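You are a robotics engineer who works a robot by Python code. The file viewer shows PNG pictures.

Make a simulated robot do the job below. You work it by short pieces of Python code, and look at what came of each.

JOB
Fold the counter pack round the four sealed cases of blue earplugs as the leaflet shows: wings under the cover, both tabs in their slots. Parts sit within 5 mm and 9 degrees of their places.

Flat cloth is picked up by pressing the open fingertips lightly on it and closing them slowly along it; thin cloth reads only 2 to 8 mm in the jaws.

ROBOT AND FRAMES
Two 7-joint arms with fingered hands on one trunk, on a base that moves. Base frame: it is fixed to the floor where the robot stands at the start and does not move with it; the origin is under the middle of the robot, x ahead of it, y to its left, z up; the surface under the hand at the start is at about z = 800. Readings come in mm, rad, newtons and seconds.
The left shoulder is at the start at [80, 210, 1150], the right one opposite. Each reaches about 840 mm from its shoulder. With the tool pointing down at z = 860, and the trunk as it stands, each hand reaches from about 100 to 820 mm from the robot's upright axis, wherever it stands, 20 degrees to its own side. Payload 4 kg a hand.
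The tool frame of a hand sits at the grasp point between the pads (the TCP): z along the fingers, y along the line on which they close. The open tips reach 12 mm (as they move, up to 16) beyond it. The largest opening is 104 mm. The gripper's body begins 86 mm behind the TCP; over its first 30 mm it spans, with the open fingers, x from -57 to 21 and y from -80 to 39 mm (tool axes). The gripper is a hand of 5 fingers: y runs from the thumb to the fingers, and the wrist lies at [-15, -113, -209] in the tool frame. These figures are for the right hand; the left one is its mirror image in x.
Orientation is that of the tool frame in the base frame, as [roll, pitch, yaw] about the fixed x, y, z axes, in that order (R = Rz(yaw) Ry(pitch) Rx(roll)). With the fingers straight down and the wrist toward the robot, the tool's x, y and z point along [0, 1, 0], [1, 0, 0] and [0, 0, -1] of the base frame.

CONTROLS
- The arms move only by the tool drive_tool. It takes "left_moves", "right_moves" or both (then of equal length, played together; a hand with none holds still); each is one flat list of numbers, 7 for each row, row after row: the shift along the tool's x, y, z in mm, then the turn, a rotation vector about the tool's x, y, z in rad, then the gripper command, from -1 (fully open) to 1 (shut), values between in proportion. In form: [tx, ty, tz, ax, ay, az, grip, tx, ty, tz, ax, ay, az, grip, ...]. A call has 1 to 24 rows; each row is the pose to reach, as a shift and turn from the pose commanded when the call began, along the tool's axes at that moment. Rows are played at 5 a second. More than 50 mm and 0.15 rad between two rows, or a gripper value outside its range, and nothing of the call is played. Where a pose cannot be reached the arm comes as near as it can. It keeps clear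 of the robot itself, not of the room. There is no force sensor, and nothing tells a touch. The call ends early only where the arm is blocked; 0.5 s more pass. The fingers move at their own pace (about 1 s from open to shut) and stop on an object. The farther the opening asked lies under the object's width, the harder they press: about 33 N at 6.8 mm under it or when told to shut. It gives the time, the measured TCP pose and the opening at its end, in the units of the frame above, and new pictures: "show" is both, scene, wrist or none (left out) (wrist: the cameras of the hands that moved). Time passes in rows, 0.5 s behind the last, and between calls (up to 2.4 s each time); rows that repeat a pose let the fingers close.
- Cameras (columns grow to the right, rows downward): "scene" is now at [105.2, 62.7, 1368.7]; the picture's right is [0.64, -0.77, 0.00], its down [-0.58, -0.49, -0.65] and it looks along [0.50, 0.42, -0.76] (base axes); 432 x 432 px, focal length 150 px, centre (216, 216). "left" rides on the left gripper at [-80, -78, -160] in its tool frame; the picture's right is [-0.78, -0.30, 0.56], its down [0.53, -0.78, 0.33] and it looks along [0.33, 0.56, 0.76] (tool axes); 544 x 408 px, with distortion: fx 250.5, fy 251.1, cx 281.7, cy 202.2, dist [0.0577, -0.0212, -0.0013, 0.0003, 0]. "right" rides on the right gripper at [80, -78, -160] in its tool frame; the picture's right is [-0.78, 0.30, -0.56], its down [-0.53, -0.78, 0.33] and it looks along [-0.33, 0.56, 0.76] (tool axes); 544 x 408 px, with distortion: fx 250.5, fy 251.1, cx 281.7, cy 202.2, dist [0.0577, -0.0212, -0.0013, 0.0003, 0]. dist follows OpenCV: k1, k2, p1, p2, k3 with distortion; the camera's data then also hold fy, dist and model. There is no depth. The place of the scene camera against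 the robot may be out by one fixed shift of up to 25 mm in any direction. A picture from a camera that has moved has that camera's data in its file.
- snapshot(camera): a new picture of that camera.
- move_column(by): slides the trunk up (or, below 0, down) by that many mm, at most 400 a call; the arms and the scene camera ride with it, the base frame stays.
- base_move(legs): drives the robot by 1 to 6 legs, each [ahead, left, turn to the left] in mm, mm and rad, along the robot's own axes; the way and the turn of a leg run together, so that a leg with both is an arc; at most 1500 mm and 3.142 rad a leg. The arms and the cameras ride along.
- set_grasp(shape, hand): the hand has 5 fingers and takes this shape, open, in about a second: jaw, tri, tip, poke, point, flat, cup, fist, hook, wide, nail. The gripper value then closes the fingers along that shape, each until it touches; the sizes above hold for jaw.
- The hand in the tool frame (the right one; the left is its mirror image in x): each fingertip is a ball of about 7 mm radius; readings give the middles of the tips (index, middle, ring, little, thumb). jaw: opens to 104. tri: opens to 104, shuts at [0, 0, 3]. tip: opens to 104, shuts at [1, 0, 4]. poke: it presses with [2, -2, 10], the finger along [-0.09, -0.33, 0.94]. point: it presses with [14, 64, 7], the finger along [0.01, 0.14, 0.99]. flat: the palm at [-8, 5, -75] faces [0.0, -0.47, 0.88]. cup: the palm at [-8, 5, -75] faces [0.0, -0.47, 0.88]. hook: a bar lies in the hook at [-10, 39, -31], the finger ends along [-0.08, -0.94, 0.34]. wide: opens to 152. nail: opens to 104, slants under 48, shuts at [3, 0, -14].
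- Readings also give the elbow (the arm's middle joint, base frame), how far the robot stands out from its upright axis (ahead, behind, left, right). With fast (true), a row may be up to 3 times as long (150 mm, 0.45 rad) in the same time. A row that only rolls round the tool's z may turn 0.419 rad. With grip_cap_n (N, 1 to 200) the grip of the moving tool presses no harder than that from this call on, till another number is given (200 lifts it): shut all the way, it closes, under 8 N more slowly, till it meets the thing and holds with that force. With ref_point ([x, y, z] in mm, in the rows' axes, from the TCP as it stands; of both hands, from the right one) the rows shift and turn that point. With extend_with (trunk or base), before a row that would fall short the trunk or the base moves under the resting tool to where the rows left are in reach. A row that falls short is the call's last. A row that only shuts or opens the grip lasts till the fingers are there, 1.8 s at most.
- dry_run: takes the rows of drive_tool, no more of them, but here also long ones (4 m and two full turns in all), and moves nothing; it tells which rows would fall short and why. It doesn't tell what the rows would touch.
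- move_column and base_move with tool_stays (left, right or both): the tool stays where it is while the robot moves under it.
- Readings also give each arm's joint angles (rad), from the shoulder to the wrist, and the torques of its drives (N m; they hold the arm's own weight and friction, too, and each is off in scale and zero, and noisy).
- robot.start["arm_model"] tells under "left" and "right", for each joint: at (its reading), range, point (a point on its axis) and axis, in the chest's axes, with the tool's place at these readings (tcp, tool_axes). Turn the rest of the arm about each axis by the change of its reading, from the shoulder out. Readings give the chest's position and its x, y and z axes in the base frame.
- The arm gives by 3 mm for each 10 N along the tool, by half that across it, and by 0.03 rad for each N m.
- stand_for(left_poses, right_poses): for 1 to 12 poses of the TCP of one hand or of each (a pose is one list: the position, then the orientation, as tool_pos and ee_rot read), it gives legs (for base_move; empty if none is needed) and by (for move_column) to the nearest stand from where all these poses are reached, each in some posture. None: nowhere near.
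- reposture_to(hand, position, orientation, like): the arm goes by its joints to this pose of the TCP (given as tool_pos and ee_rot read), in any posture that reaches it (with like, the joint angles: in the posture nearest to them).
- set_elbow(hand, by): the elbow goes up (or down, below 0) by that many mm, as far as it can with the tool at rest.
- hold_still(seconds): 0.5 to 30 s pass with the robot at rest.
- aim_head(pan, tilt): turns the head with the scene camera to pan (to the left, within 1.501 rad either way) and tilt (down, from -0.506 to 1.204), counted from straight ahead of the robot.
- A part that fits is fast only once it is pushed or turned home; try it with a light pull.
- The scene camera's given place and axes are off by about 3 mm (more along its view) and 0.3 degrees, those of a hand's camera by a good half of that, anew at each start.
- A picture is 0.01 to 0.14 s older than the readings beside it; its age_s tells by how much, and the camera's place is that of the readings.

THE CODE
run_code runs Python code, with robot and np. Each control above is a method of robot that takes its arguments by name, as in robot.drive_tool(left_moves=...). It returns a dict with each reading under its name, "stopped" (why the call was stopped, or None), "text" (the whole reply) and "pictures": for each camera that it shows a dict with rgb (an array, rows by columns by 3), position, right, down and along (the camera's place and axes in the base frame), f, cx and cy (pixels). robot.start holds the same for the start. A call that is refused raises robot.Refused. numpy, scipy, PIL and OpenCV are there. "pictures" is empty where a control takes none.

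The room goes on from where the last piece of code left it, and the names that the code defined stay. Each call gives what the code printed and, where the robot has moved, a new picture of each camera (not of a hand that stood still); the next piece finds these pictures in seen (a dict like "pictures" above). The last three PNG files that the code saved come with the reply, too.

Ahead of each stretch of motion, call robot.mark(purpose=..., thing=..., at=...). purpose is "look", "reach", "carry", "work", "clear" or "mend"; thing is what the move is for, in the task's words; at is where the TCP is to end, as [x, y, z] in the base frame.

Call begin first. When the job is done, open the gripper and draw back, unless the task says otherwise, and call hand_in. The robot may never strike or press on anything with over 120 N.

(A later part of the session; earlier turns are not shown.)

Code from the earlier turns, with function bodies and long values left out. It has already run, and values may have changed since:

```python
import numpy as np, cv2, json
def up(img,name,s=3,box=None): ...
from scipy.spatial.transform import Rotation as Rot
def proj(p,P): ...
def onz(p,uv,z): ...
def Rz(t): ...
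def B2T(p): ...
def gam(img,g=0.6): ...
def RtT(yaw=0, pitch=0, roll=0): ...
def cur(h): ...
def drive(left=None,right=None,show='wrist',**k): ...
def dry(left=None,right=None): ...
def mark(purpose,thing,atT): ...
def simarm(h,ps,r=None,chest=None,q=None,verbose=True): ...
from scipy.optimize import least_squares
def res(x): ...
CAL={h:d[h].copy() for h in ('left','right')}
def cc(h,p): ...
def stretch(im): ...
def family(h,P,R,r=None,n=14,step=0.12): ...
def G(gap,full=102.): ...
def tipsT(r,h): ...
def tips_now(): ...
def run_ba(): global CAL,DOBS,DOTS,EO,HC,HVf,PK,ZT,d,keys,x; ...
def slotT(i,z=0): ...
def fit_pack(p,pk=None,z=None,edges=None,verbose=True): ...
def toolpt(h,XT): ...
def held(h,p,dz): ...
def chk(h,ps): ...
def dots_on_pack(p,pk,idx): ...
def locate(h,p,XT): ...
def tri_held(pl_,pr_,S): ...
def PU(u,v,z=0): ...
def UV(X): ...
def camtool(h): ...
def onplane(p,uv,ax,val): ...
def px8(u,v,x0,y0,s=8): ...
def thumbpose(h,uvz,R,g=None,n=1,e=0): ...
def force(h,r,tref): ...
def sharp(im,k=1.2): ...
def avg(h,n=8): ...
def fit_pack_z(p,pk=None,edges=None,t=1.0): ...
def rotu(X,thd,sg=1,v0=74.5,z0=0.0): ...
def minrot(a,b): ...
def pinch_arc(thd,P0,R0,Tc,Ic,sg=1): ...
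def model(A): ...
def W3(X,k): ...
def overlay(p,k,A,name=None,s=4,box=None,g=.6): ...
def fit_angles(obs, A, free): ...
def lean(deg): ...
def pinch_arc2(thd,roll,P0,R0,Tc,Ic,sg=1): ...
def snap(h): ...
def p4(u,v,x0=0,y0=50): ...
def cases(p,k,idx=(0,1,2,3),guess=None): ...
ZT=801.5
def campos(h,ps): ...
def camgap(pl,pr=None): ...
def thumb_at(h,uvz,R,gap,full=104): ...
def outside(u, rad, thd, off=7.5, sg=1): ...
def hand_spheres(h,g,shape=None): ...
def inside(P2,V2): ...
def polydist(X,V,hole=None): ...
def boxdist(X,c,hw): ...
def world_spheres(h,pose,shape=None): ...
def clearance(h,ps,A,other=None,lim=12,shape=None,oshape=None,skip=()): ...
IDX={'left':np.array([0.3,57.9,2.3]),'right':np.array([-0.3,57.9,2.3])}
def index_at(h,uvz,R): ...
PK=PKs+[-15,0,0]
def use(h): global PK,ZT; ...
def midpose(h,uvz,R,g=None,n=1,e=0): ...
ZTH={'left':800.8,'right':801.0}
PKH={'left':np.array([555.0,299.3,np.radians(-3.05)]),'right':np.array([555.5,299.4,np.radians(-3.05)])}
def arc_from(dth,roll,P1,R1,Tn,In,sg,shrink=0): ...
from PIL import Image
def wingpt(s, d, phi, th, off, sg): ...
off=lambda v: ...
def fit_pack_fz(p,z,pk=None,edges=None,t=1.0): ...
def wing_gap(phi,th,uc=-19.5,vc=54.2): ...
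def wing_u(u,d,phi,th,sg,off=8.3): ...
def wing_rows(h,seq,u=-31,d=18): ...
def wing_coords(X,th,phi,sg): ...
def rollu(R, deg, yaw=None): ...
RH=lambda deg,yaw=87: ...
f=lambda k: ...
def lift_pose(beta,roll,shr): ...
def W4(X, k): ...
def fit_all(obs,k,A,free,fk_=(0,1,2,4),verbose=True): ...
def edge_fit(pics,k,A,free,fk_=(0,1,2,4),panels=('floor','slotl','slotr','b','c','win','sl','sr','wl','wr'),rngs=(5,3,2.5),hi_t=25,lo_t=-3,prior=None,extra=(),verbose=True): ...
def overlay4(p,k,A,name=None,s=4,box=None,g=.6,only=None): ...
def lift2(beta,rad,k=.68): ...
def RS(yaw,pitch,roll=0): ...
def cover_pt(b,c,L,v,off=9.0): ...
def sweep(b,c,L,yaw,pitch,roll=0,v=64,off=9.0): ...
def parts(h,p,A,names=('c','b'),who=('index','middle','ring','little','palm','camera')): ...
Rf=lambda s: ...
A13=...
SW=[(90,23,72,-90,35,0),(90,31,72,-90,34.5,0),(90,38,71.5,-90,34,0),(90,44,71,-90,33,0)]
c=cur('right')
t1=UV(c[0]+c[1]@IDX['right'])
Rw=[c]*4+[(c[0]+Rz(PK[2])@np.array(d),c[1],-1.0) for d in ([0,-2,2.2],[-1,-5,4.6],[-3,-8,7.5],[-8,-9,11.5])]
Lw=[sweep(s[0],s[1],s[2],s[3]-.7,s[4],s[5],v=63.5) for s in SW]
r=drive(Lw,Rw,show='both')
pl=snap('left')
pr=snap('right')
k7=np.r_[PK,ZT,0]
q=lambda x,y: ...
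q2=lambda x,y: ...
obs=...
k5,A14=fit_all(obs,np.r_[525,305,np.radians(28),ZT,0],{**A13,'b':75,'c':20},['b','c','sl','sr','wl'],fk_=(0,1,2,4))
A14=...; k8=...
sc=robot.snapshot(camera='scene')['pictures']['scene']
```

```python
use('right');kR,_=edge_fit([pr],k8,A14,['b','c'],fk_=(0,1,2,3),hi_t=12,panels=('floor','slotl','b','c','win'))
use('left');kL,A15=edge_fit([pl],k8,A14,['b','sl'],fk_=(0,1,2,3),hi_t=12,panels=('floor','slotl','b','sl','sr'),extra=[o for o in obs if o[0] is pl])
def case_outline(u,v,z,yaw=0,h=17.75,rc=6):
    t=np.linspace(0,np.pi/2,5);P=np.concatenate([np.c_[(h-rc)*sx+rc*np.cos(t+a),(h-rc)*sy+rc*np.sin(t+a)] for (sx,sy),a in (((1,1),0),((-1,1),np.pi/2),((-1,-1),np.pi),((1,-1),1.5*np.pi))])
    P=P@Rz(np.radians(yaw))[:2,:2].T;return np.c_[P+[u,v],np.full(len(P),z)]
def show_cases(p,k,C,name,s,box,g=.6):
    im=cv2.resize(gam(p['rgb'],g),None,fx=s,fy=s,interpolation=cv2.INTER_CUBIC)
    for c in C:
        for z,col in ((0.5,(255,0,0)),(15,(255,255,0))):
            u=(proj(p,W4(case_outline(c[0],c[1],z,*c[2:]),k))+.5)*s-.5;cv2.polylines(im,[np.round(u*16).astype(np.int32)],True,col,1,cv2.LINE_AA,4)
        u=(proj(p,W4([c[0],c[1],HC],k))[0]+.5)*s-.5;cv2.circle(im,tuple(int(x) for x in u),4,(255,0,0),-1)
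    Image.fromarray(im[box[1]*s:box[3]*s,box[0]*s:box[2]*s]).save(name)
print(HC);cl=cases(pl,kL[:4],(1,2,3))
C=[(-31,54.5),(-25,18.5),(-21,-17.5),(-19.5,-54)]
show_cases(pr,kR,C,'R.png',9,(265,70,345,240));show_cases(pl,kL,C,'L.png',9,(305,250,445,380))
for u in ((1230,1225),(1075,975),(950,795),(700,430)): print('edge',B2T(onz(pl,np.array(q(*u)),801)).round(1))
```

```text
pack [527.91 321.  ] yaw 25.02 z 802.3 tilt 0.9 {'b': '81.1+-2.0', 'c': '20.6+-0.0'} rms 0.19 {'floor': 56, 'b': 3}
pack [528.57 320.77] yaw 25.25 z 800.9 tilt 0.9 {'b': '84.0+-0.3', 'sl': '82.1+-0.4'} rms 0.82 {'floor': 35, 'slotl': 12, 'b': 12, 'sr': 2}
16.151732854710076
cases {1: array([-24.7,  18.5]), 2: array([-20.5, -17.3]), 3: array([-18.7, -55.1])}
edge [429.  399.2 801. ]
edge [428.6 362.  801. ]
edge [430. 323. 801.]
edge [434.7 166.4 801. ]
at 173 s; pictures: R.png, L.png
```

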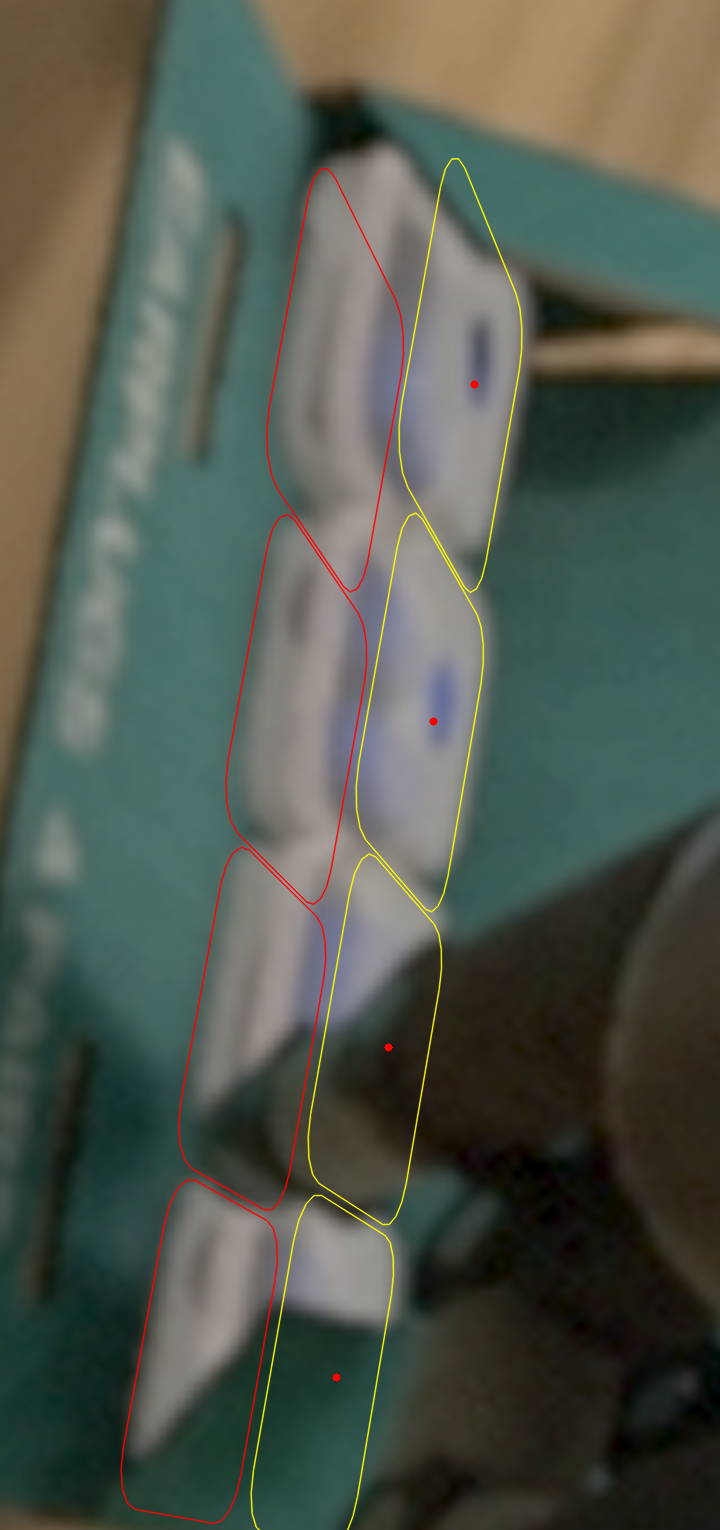

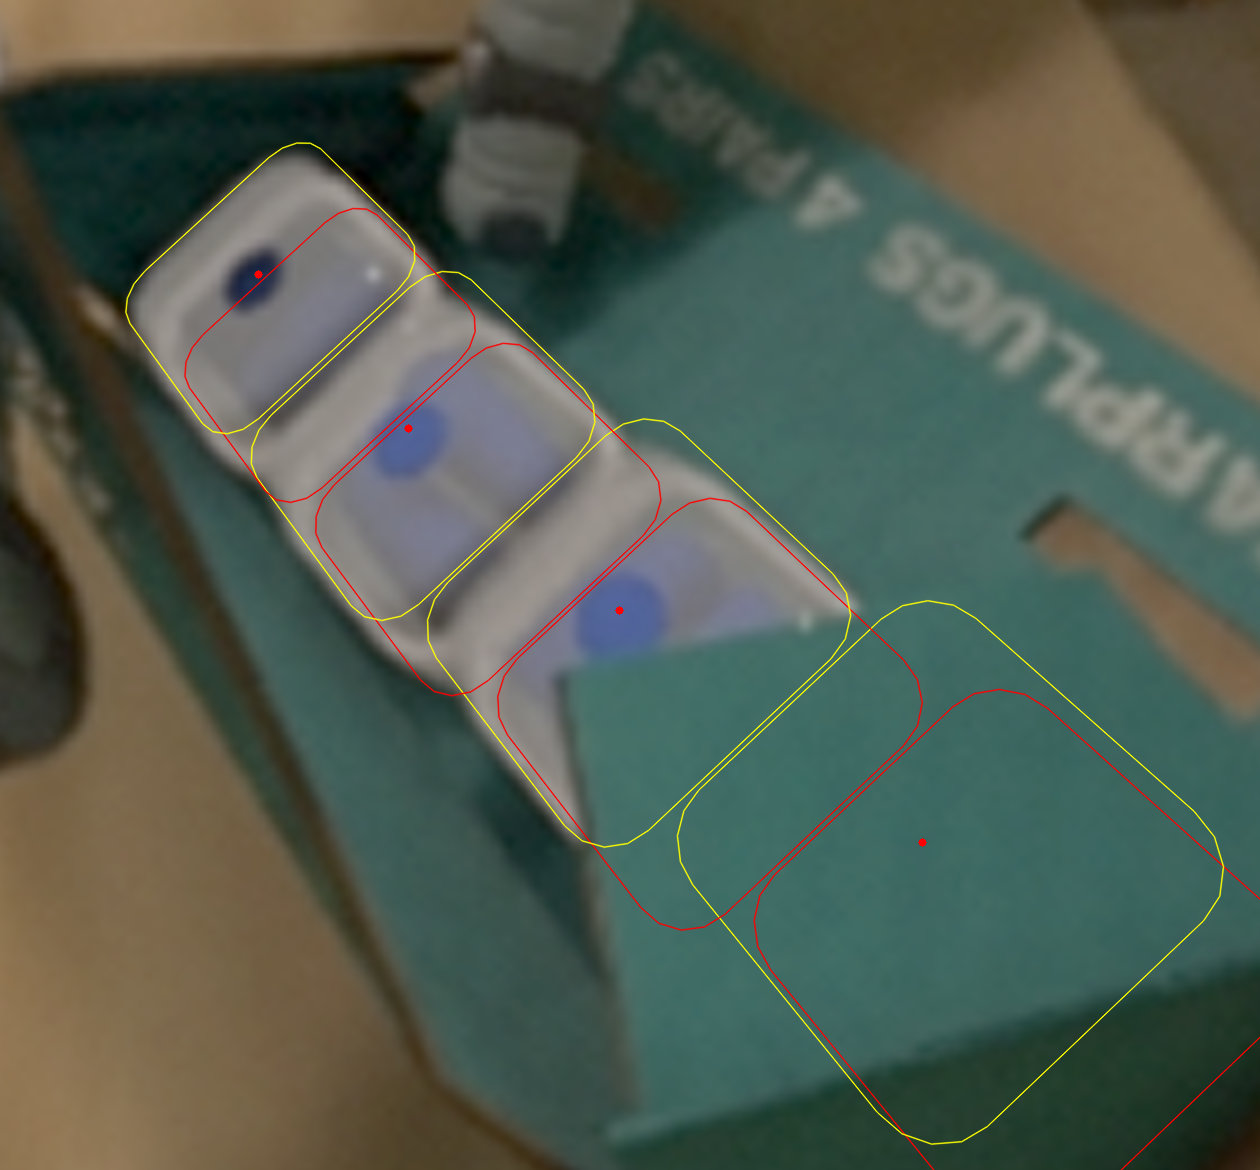

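```python
PKH['left'][:]=[528.6,320.9,np.radians(25.25)];PKH['right'][:]=[528.6,320.8,np.radians(25.1)];ZTH['right']=801.6;use('right');A15={**A15,'wl':61.,'wr':57.,'sr':92.}
c=cur('right');tip=np.array([-0.4,55.5,3.7]);print('cmd tip',UV(c[0]+c[1]@tip),'meas',UV(tipsT(r,'right')[0]))
def RN(dy,roll): return Rz(np.radians(dy))@rollu(RtT(89,3),roll,yaw=0.)
def tip_at(p,R): return (PU(*p)-R@tip,R,-1.0)
for dy,roll in ((0,40),(10,40),(20,40),(10,50),(20,50),(0,55),(25,45)):
    print(dy,roll,end=' ');R_=RN(dy,roll)
    for v in (43,):
        X,rad,nm=world_spheres('right',tip_at((-45,v,10.3),R_));M=model(A15);U_=UV(X)-[0,0,1];print('wing %.1f'%(polydist(U_,M['wl'],None)-rad).min(),'thumb',U_[12].round(),'table %.1f'%np.where(X[:,0]>425-rad,X[:,2]-ZT-rad,999)[4:].min(),end=' ')
    simarm('right',[tip_at((-45,43,10.3),R_)])
```

```text
cmd tip [-46.14 -31.7   14.37] meas [-47.19 -34.68  14.55]
0 40 wing -7.5 thumb [-99. -58.  13.] table 6.8 right 0 q [-1.11  0.28  0.19  1.69 -0.24 -1.09 -0.76] err 0.0 elb [192. -45. 857.] wr [336. 183. 989.]
10 40 wing -5.9 thumb [-81. -66.  13.] table 6.8 right 0 q [-1.03  0.27  0.22  1.7   0.01 -1.07 -1.06] err 0.0 elb [196. -47. 856.] wr [366. 162. 989.]
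20 40 wing -3.3 thumb [-62. -70.  13.] table 6.8 right 0 q [-0.94  0.3   0.25  1.66  0.24 -1.12 -1.36] err 0.0 elb [204. -42. 858.] wr [398. 147. 989.]
10 50 wing -4.4 thumb [-82. -65.  12.] table 5.6 right 0 q [-1.07  0.17  0.18  1.72 -0.13 -0.87 -1.01] err 0.0 elb [182. -75. 852.] wr [337. 157. 963.]
20 50 wing -1.8 thumb [-62. -70.  12.] table 5.6 right 0 q [-0.97  0.18  0.22  1.7   0.2  -0.89 -1.39] err 0.0 elb [186. -72. 852.] wr [371. 137. 963.]
0 55 wing -5.2 thumb [-100.  -57.   11.] table 5.0 right 0 q [-1.19  0.16  0.13  1.67 -0.57 -0.87 -0.58] err 0.0 elb [179. -77. 851.] wr [295. 183. 949.]
25 45 wing -1.4 thumb [-52. -71.  13.] table 6.2 right 0 q [-0.91  0.26  0.24  1.66  0.34 -1.05 -1.53] err 0.0 elb [200. -53. 856.] wr [402. 135. 977.]
at 173 s; pictures: none, as the robot has not moved
```

```python
M=model(A15);res=[]
for dy in (5,10,14,18,22):
  for roll in (40,47,54,60):
    for pit in (0,3):
        R_=Rz(np.radians(dy))@rollu(RtT(89,pit),roll,yaw=0.);w=[]
        for u in (-58,-50,-43.3):
            X,rad,nm=world_spheres('right',tip_at((u,38,10.5),R_));U_=UV(X)-[0,0,1];th=np.array([n=='thumb' for n in nm])
            w.append([(polydist(U_,M['wl'],None)-rad).min(),min((polydist(U_,M[n],None)-rad).min() for n in('wr','sr')),np.where(X[:,0]>425-rad,X[:,2]-ZT-1.5-rad,999)[4:].min()])
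        res.append((dy,roll,pit,*np.min(w,0).round(1)))
for x in sorted(res,key=lambda x:-min(x[3],x[4],x[5]+2))[:8]: print(x)
```

```text
(18, 60, 3, np.float64(2.3), np.float64(3.5), np.float64(3.0))
(14, 60, 0, np.float64(2.0), np.float64(5.8), np.float64(0.0))
(18, 54, 3, np.float64(1.1), np.float64(3.5), np.float64(3.8))
(14, 60, 3, np.float64(1.0), np.float64(10.5), np.float64(3.0))
(14, 54, 0, np.float64(0.9), np.float64(5.9), np.float64(0.3))
(10, 60, 0, np.float64(0.7), np.float64(13.1), np.float64(0.0))
(14, 40, 0, np.float64(0.7), np.float64(6.1), np.float64(0.9))
(18, 40, 3, np.float64(0.6), np.float64(3.5), np.float64(5.5))
at 173 s; pictures: none, as the robot has not moved
```

```python
use('right');RNf=lambda dy,roll,pit:Rz(np.radians(dy))@rollu(RtT(89,pit),roll,yaw=0.)
W=[((-55,-31,15),(1,42,3)),((-61,-18,14),(4,45,3)),((-64,0,13),(8,49,2.5)),((-65,18,12),(12,53,2)),((-63,32,11.3),(15,56,2)),((-58,37,11),(16,57,2)),((-52,37.3,11),(16,57,2)),((-47,37.3,11),(16,57,2)),((-43.5,37.3,11),(16,57,2))]
Rw=[tip_at(p,RNf(*a)) for p,a in W];chk('right',Rw);clearance('right',Rw,A15,lim=7);t=dry(None,Rw)
if 'every row is in reach' in t:
    mark('mend','the two left cases of blue earplugs',Rw[-1][0])
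    r=drive(None,Rw,show='both');print(r['right_fingertips'][0],UV(tipsT(r,'right')[0]))
    pl=snap('left');pr=snap('right')
    use('left');kL,A15=edge_fit([pl],np.r_[PK,801,0],A15,['b','sl'],fk_=(0,1,2,4),hi_t=12,panels=('floor','slotl','b','sl','sr'));cl=cases(pl,kL[:4],(1,2,3))
    use('right');kR,_=edge_fit([pr],np.r_[PK,802,0],A15,['b','c'],fk_=(0,1,2,3),hi_t=12,panels=('floor','slotl','b','c','win'))
    C=[(-19.5,55),(-19.5,18.5),(-20.5,-17.5),(-19,-55)]
    show_cases(pr,kR,C,'R.png',6,(230,100,420,330));show_cases(pl,kL,C,'L.png',8,(305,230,465,390))
```

```text
right 9 rows, max step 16.8 mm 0.104 rad
right 1 table/index 6
right 2 table/index 5
right 3 table/index 4
right 4 table/index 4
right 5 table/index 3
right 6 wl/index 6, table/index 3
right 7 wl/index 4, cases/index 3, table/index 3
right 8 wl/index 2, sr/thumb 6, wr/thumb 6, cases/index -0, table/index 3
every row is in reach
right fingertips at the last pose, as now bent (base frame): [[351.0, 460.0, 813.0], [349.0, 391.0, 848.0], [352.0, 390.0, 866.0], [353.0, 389.0, 879.0], [408.0, 363.0, 814.0]]
t 177.6 stopped None
right T [482.83 279.32 814.8 ] meas-cmd [-0.55 -2.11  0.28] rot [-4.92  0.4  -2.47] gap 94.8 elbowT [175. -96. 848.] q [-1.02  0.09  0.19  1.73  0.04 -0.7  -1.27]
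[-0.4, 54.1, 4.4] [-44.47  34.08  10.64]
pack [528.44 321.58] yaw 25.19 z 801.0 tilt 2.0 {'b': '86.1+-0.6', 'sl': '82.1+-0.0'} rms 0.38 {'floor': 2, 'b': 2, 'sl': 1, 'sr': 10}
cases {1: array([-17.8,  18.2]), 2: array([-11. , -28.6]), 3: array([-30.8, -51.2])}
pack [505.   321.37] yaw 38.65 z 801.4 tilt 0.0 {'b': '180.5+-0.2', 'c': '-367.1+-0.7'} rms 0.18 {'floor': 13, 'b': 3, 'c': 3, 'win': 3}
at 179 s; pictures: scene, right, R.png, L.png
```

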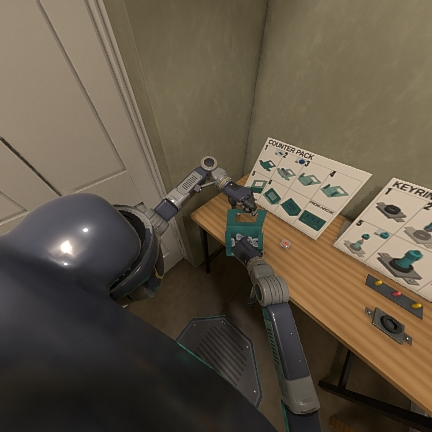

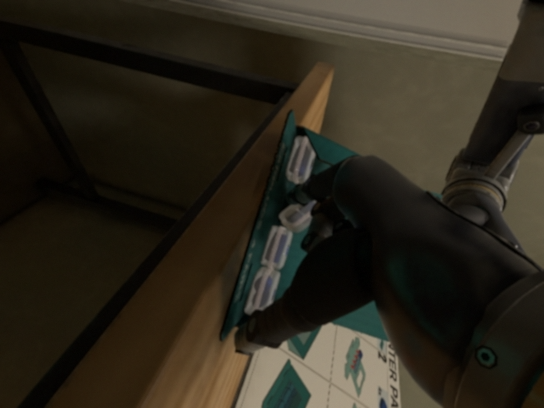

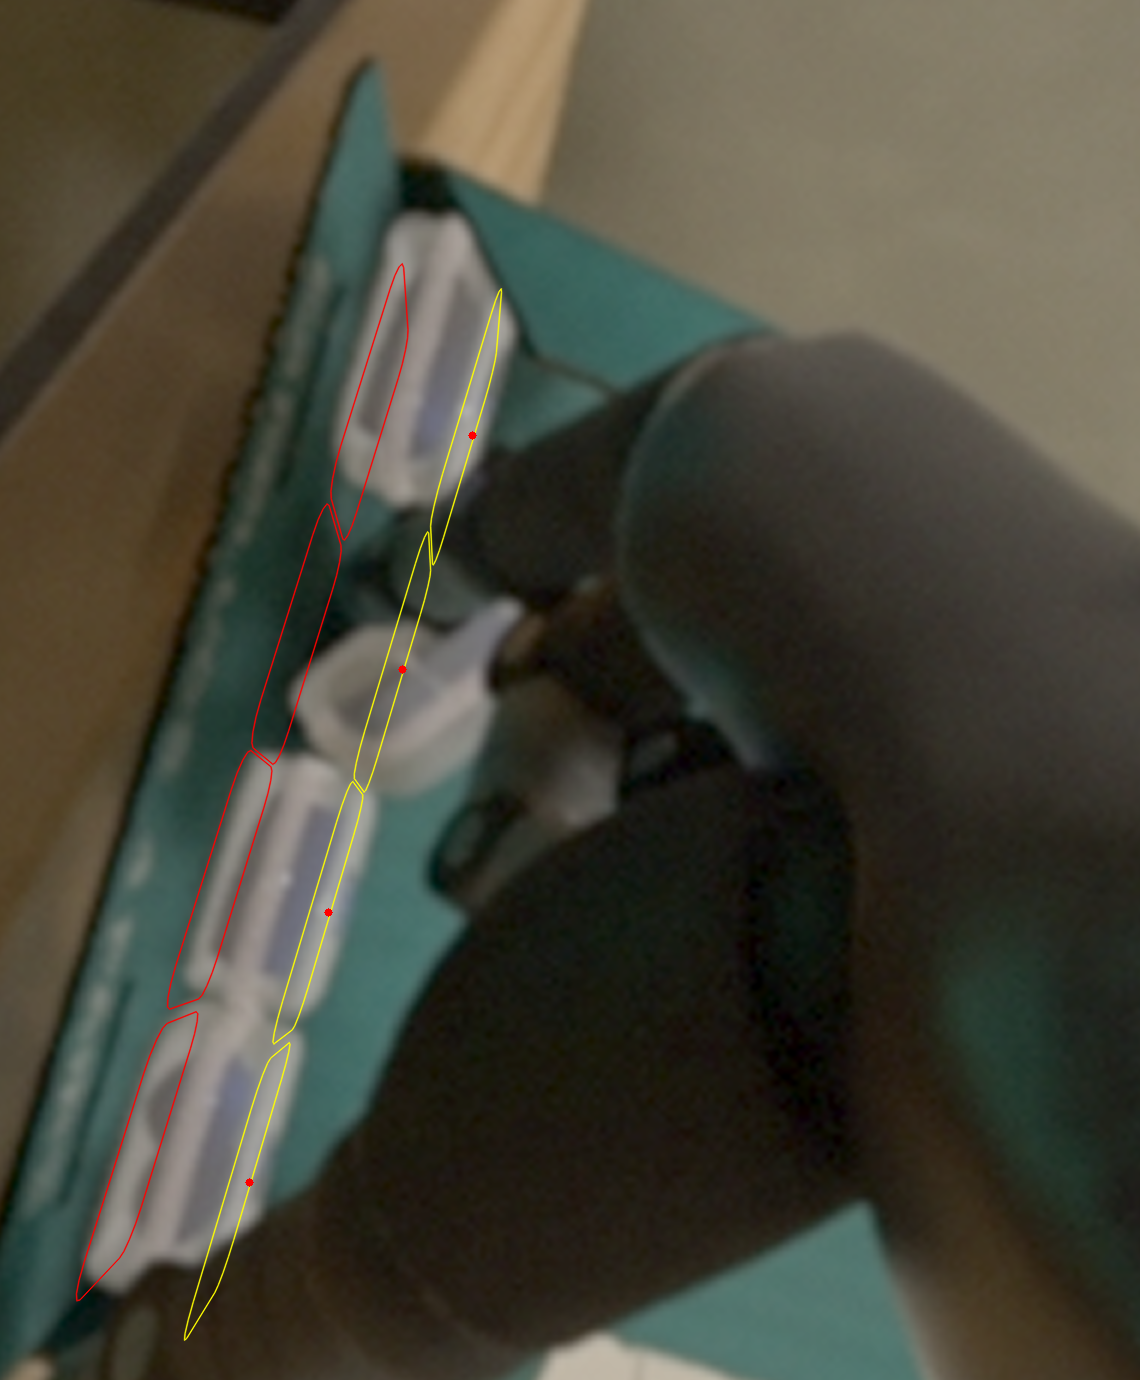

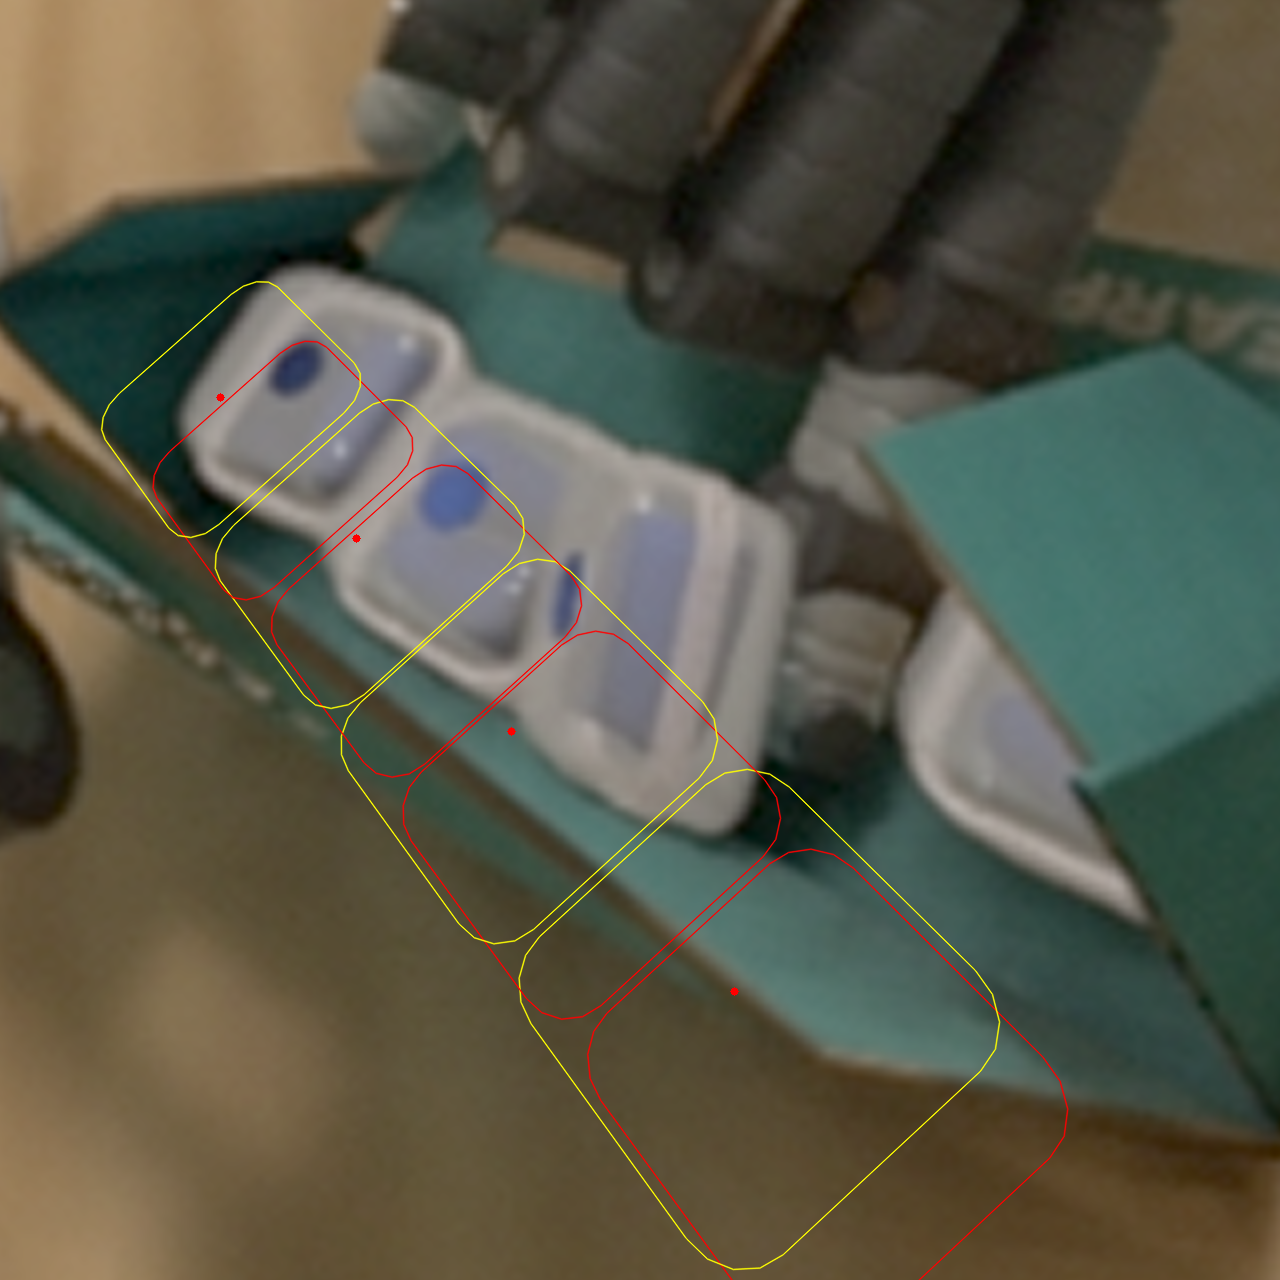

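```python
pl=snap('left');pr=snap('right');sc=robot.snapshot(camera='scene')['pictures']['scene']
up(gam(pl['rgb'],.55),'L.png',5,box=(230,130,544,408));up(gam(pr['rgb'],.5),'R.png',5,box=(200,60,460,370));up(gam(sc['rgb'],.7),'S.png',12,box=(200,180,300,285))
```

```text
at 181 s; pictures: L.png, R.png, S.png
```

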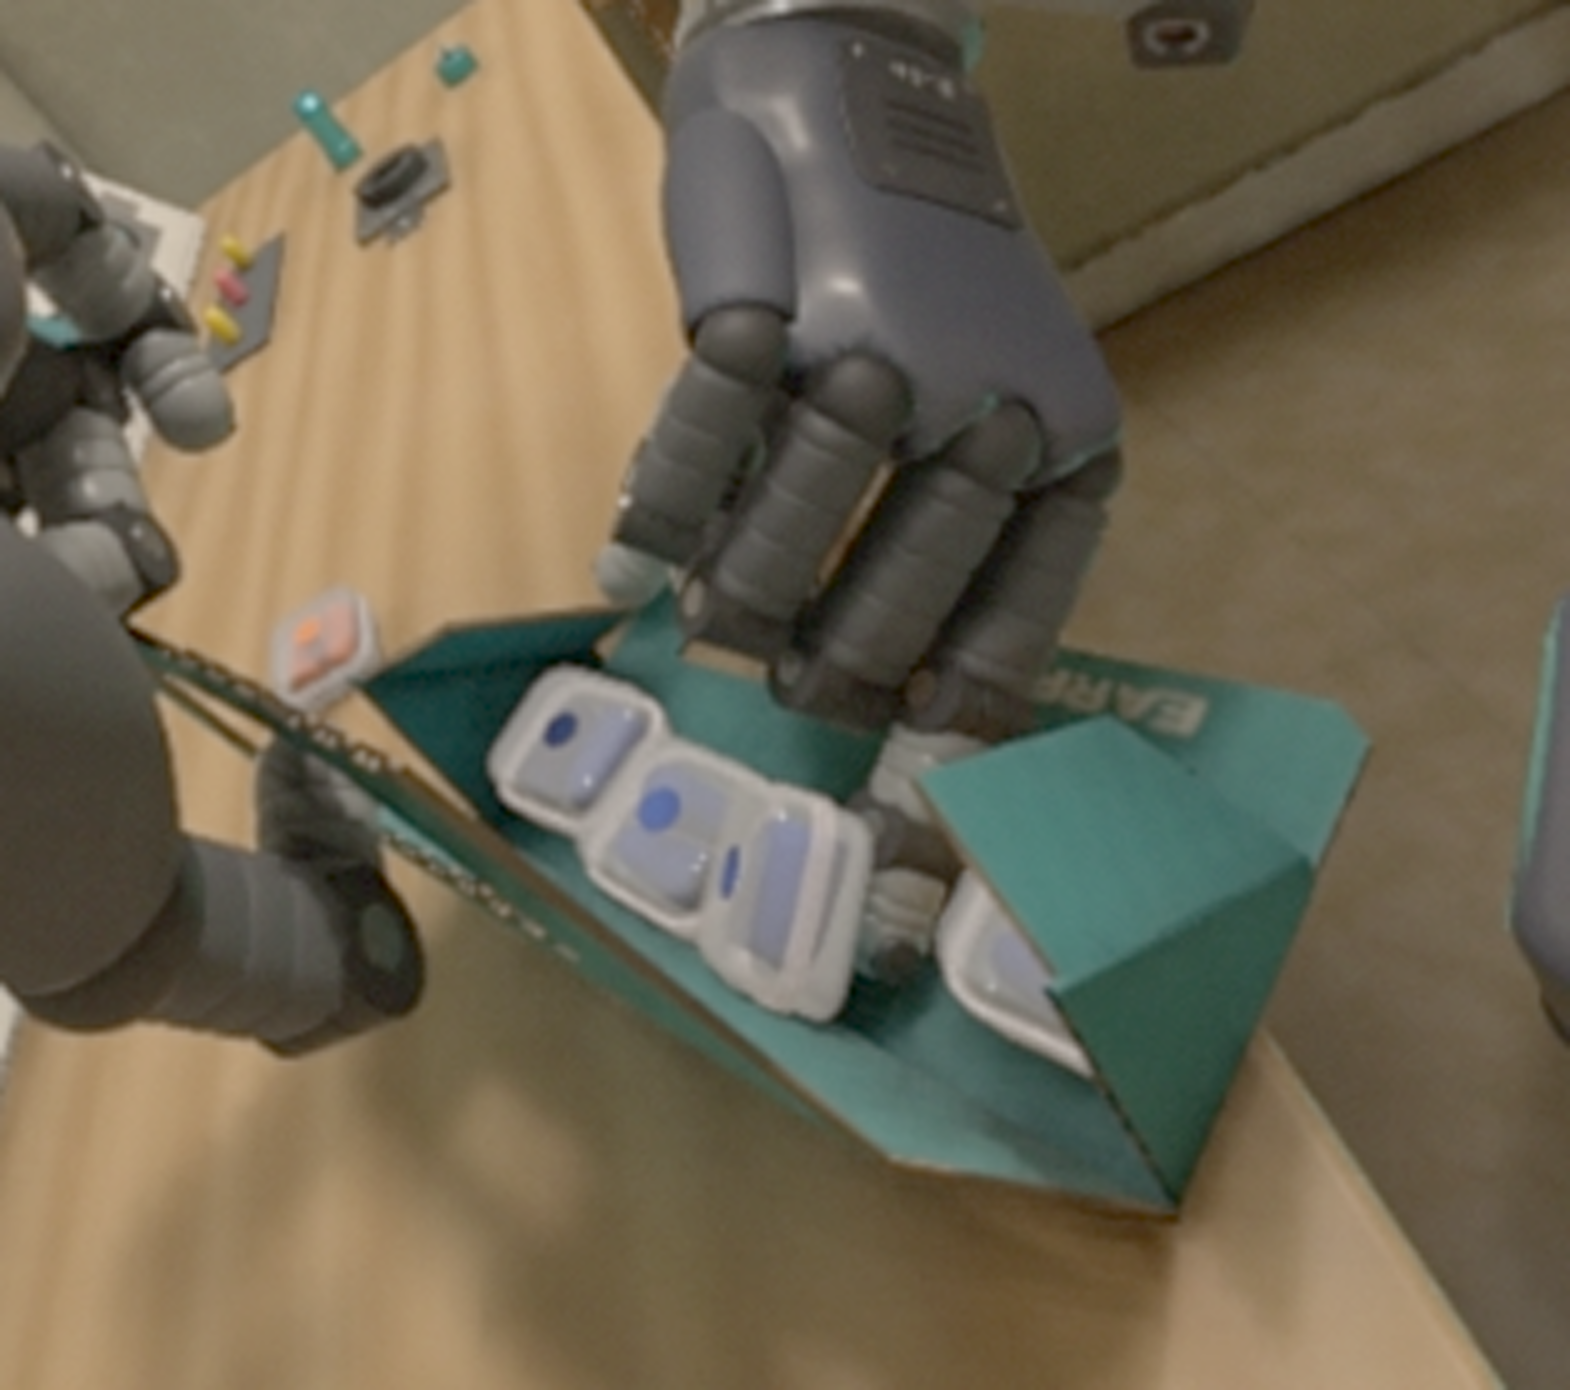

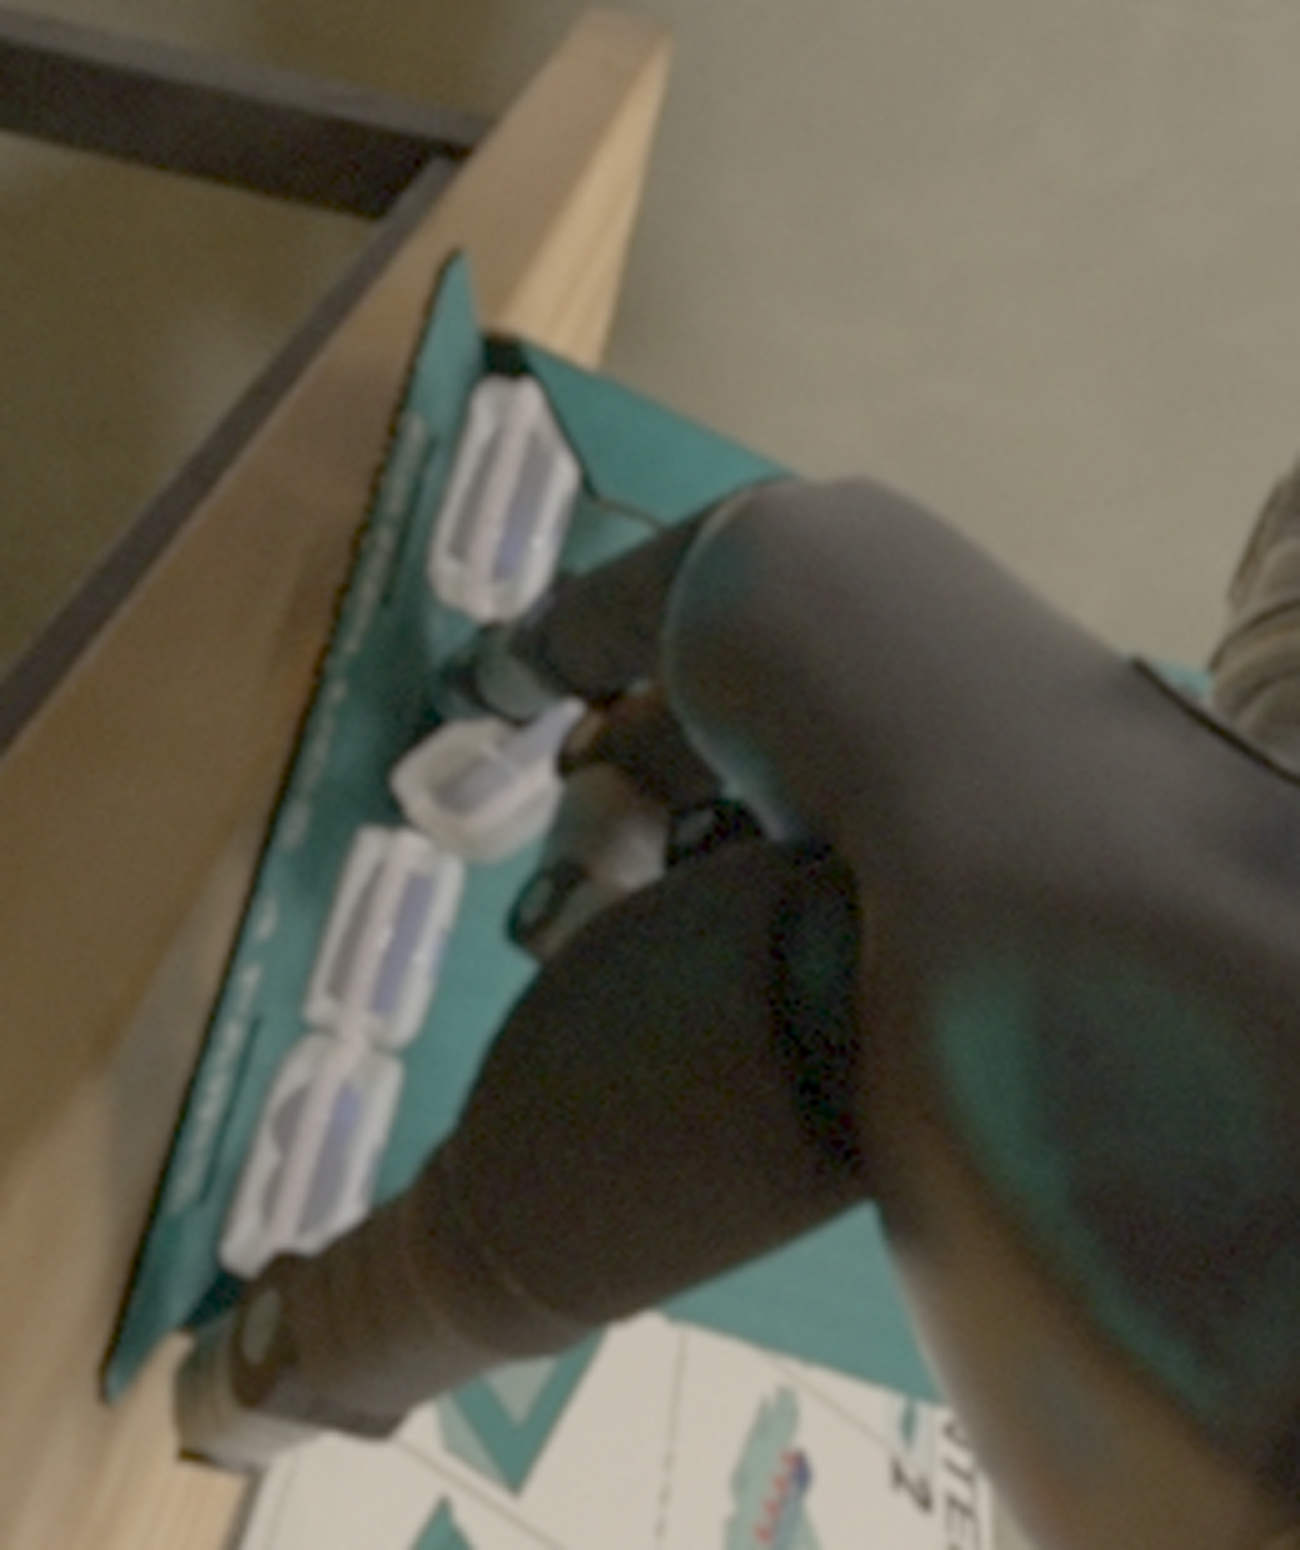

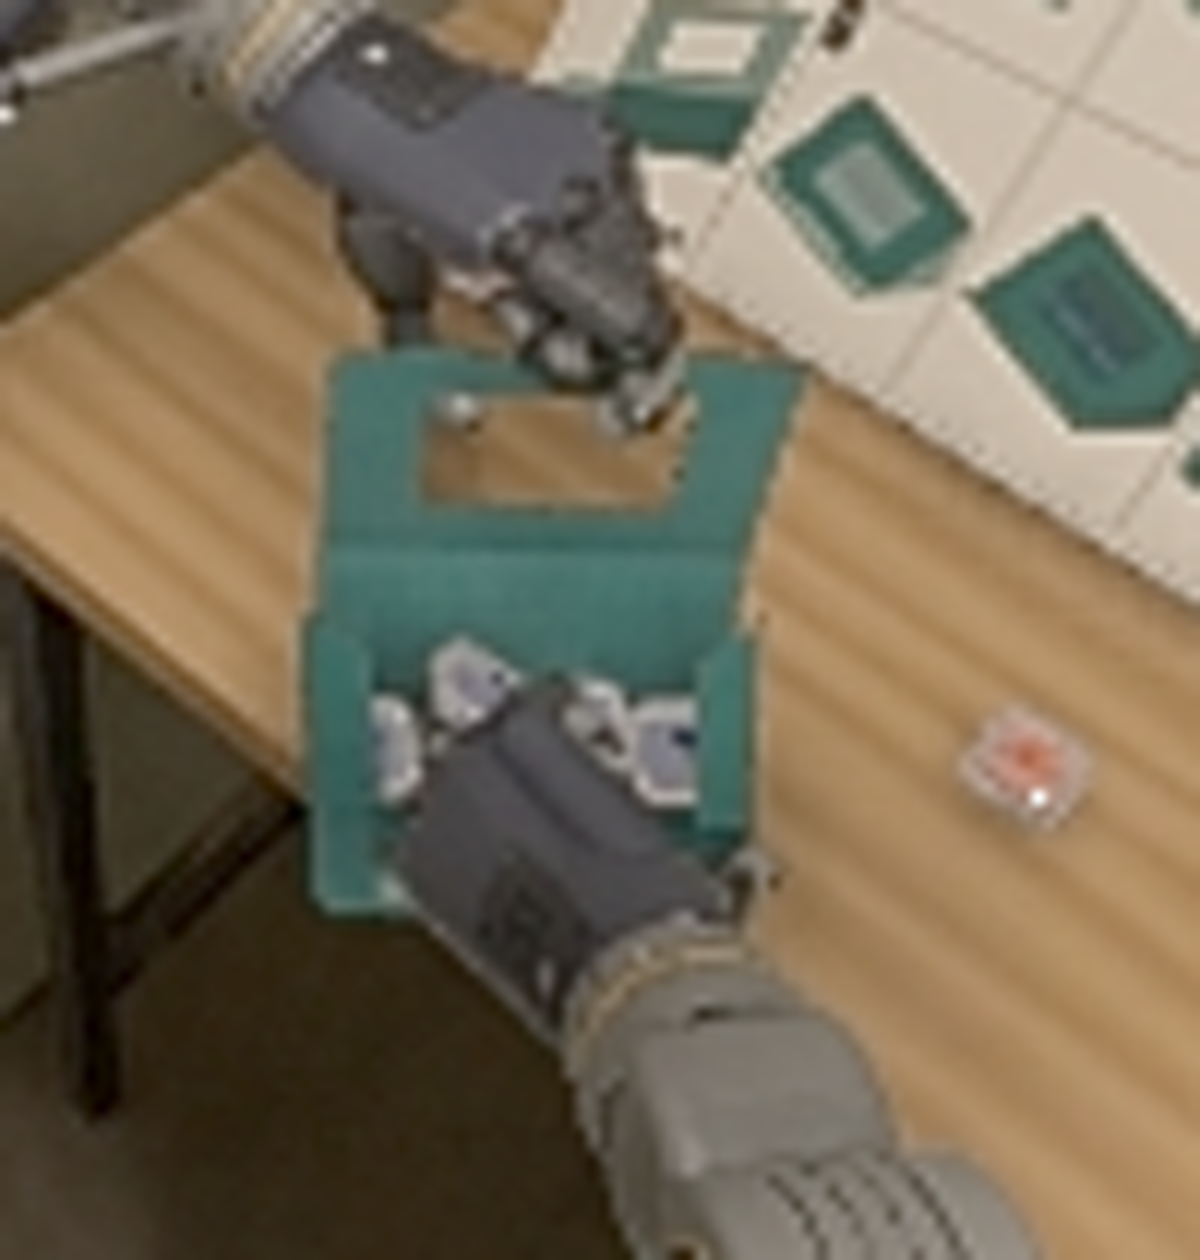

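```python
print([k for k in CAL])
def W6(X,k):
    # k=(a,b,yaw,z,pitch about the back crease deg (+: front up),roll deg (+: left up))
    X=np.atleast_2d(X).astype(float);X=(Rot.from_rotvec([np.radians(k[5]),0,0])*Rot.from_rotvec([0,np.radians(k[4]),0])).apply(X);return W3(X,k)
def fit6(obs,k,A,free,fk_=(0,1,2,3,4,5)):
    k=np.array(k,float)
    def f(x):
        kk=k.copy();kk[list(fk_)]=x[:len(fk_)];M=model({**A,**dict(zip(free,x[len(fk_):]))})
        return np.concatenate([proj(p,W6(M[n][i],kk))[0]-uv for p,n,i,uv in obs])
    s=least_squares(f,np.r_[k[list(fk_)],[A[n] for n in free]],x_scale='jac',loss='soft_l1');k[list(fk_)]=s.x[:len(fk_)];B={**A,**dict(zip(free,s.x[len(fk_):].round(1)))}
    print('pack',k[:2],'yaw %.2f z %.1f pitch %.1f roll %.1f'%(np.degrees(k[2]),k[3],k[4],k[5]),{n:float(B[n]) for n in free},'res',s.fun.round(1));return k,B
def overlay6(p,k,A,name,s=4,box=None,g=.6):
    im=cv2.resize(gam(p['rgb'],g),None,fx=s,fy=s,interpolation=cv2.INTER_CUBIC)
    for n,X in model(A).items():
        Xs=np.concatenate([np.linspace(a,b,8) for a,b in zip(X,np.roll(X,-1,0))]);u=(proj(p,W6(Xs,k))+.5)*s-.5
        cv2.polylines(im,[np.round(np.clip(u,-9000,9000)*16).astype(np.int32)],False,(255,255,0) if n[0] in 'wc' else (255,0,0),1,cv2.LINE_AA,4)
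    if box: im=im[box[1]*s:box[3]*s,box[0]*s:box[2]*s]
    Image.fromarray(im).save(name)
q=lambda x,y:px8(x,y,230,130,5);q2=lambda x,y:px8(x,y,200,60,5)
obs=[(pl,'floor',0,q(1335,703)),(pl,'floor',1,q(1370,740)),(pl,'floor',2,q(1178,1212)),(pl,'sl',2,q(1046,990)),(pl,'wl',2,q(918,775)),(pl,'wl',1,q(1110,714)),(pl,'wl',0,q(1312,868)),(pl,'b',1,q(893,1158)),(pl,'sr',2,q(355,683)),(pl,'wr',2,q(448,628)),(pl,'wr',1,q(625,608)),(pl,'sr',0,q(605,668)),
(pr,'floor',0,q2(452,255)),(pr,'floor',5,q2(108,1385)),(pr,'wl',0,q2(520,340)),(pr,'wl',1,q2(592,497)),(pr,'sl',0,q2(483,340))]
k9,A16=fit6(obs,np.r_[515,321,np.radians(30),801.3,0,0],{**A15,'b':84,'c':20},['b','sl','sr','wl','wr'])
overlay6(pl,k9,A16,'L.png',5,(230,130,544,408));overlay6(pr,k9,A16,'R.png',5,(200,60,460,370));overlay6(cc('scene',sc) if 'scene' in CAL else sc,k9,A16,'S.png',12,(200,180,300,285))
print('corners T',[B2T(W6(x,k9)[0]).round() for x in model(A16)['floor']])
```

```text
['left', 'right']
pack [501.73 322.99] yaw 43.74 z 802.2 pitch -0.5 roll 0.2 {'b': 66.6, 'sl': 83.7, 'sr': 90.5, 'wl': 57.9, 'wr': 53.7} res [ 1.3  0.6  0.4  1.   0.  -0.4  0.2 -0.2 -0.5  0.2  1.1  1.  -0.6 -2.4  0.3  0.1 -1.1  1.1 -0.1  0.   1.7 -0.4  0.3 -0.2 -0.4  4.9 -0.1  0.4  0.8  0.4  2.1
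  0.5 -0.5 -0.8]
corners T [array([393., 314., 803.]), array([393., 322., 803.]), array([451., 376., 804.]), array([553., 270., 803.]), array([496., 215., 802.]), array([488., 215., 802.])]
at 181 s; pictures: L.png, R.png, S.png
```

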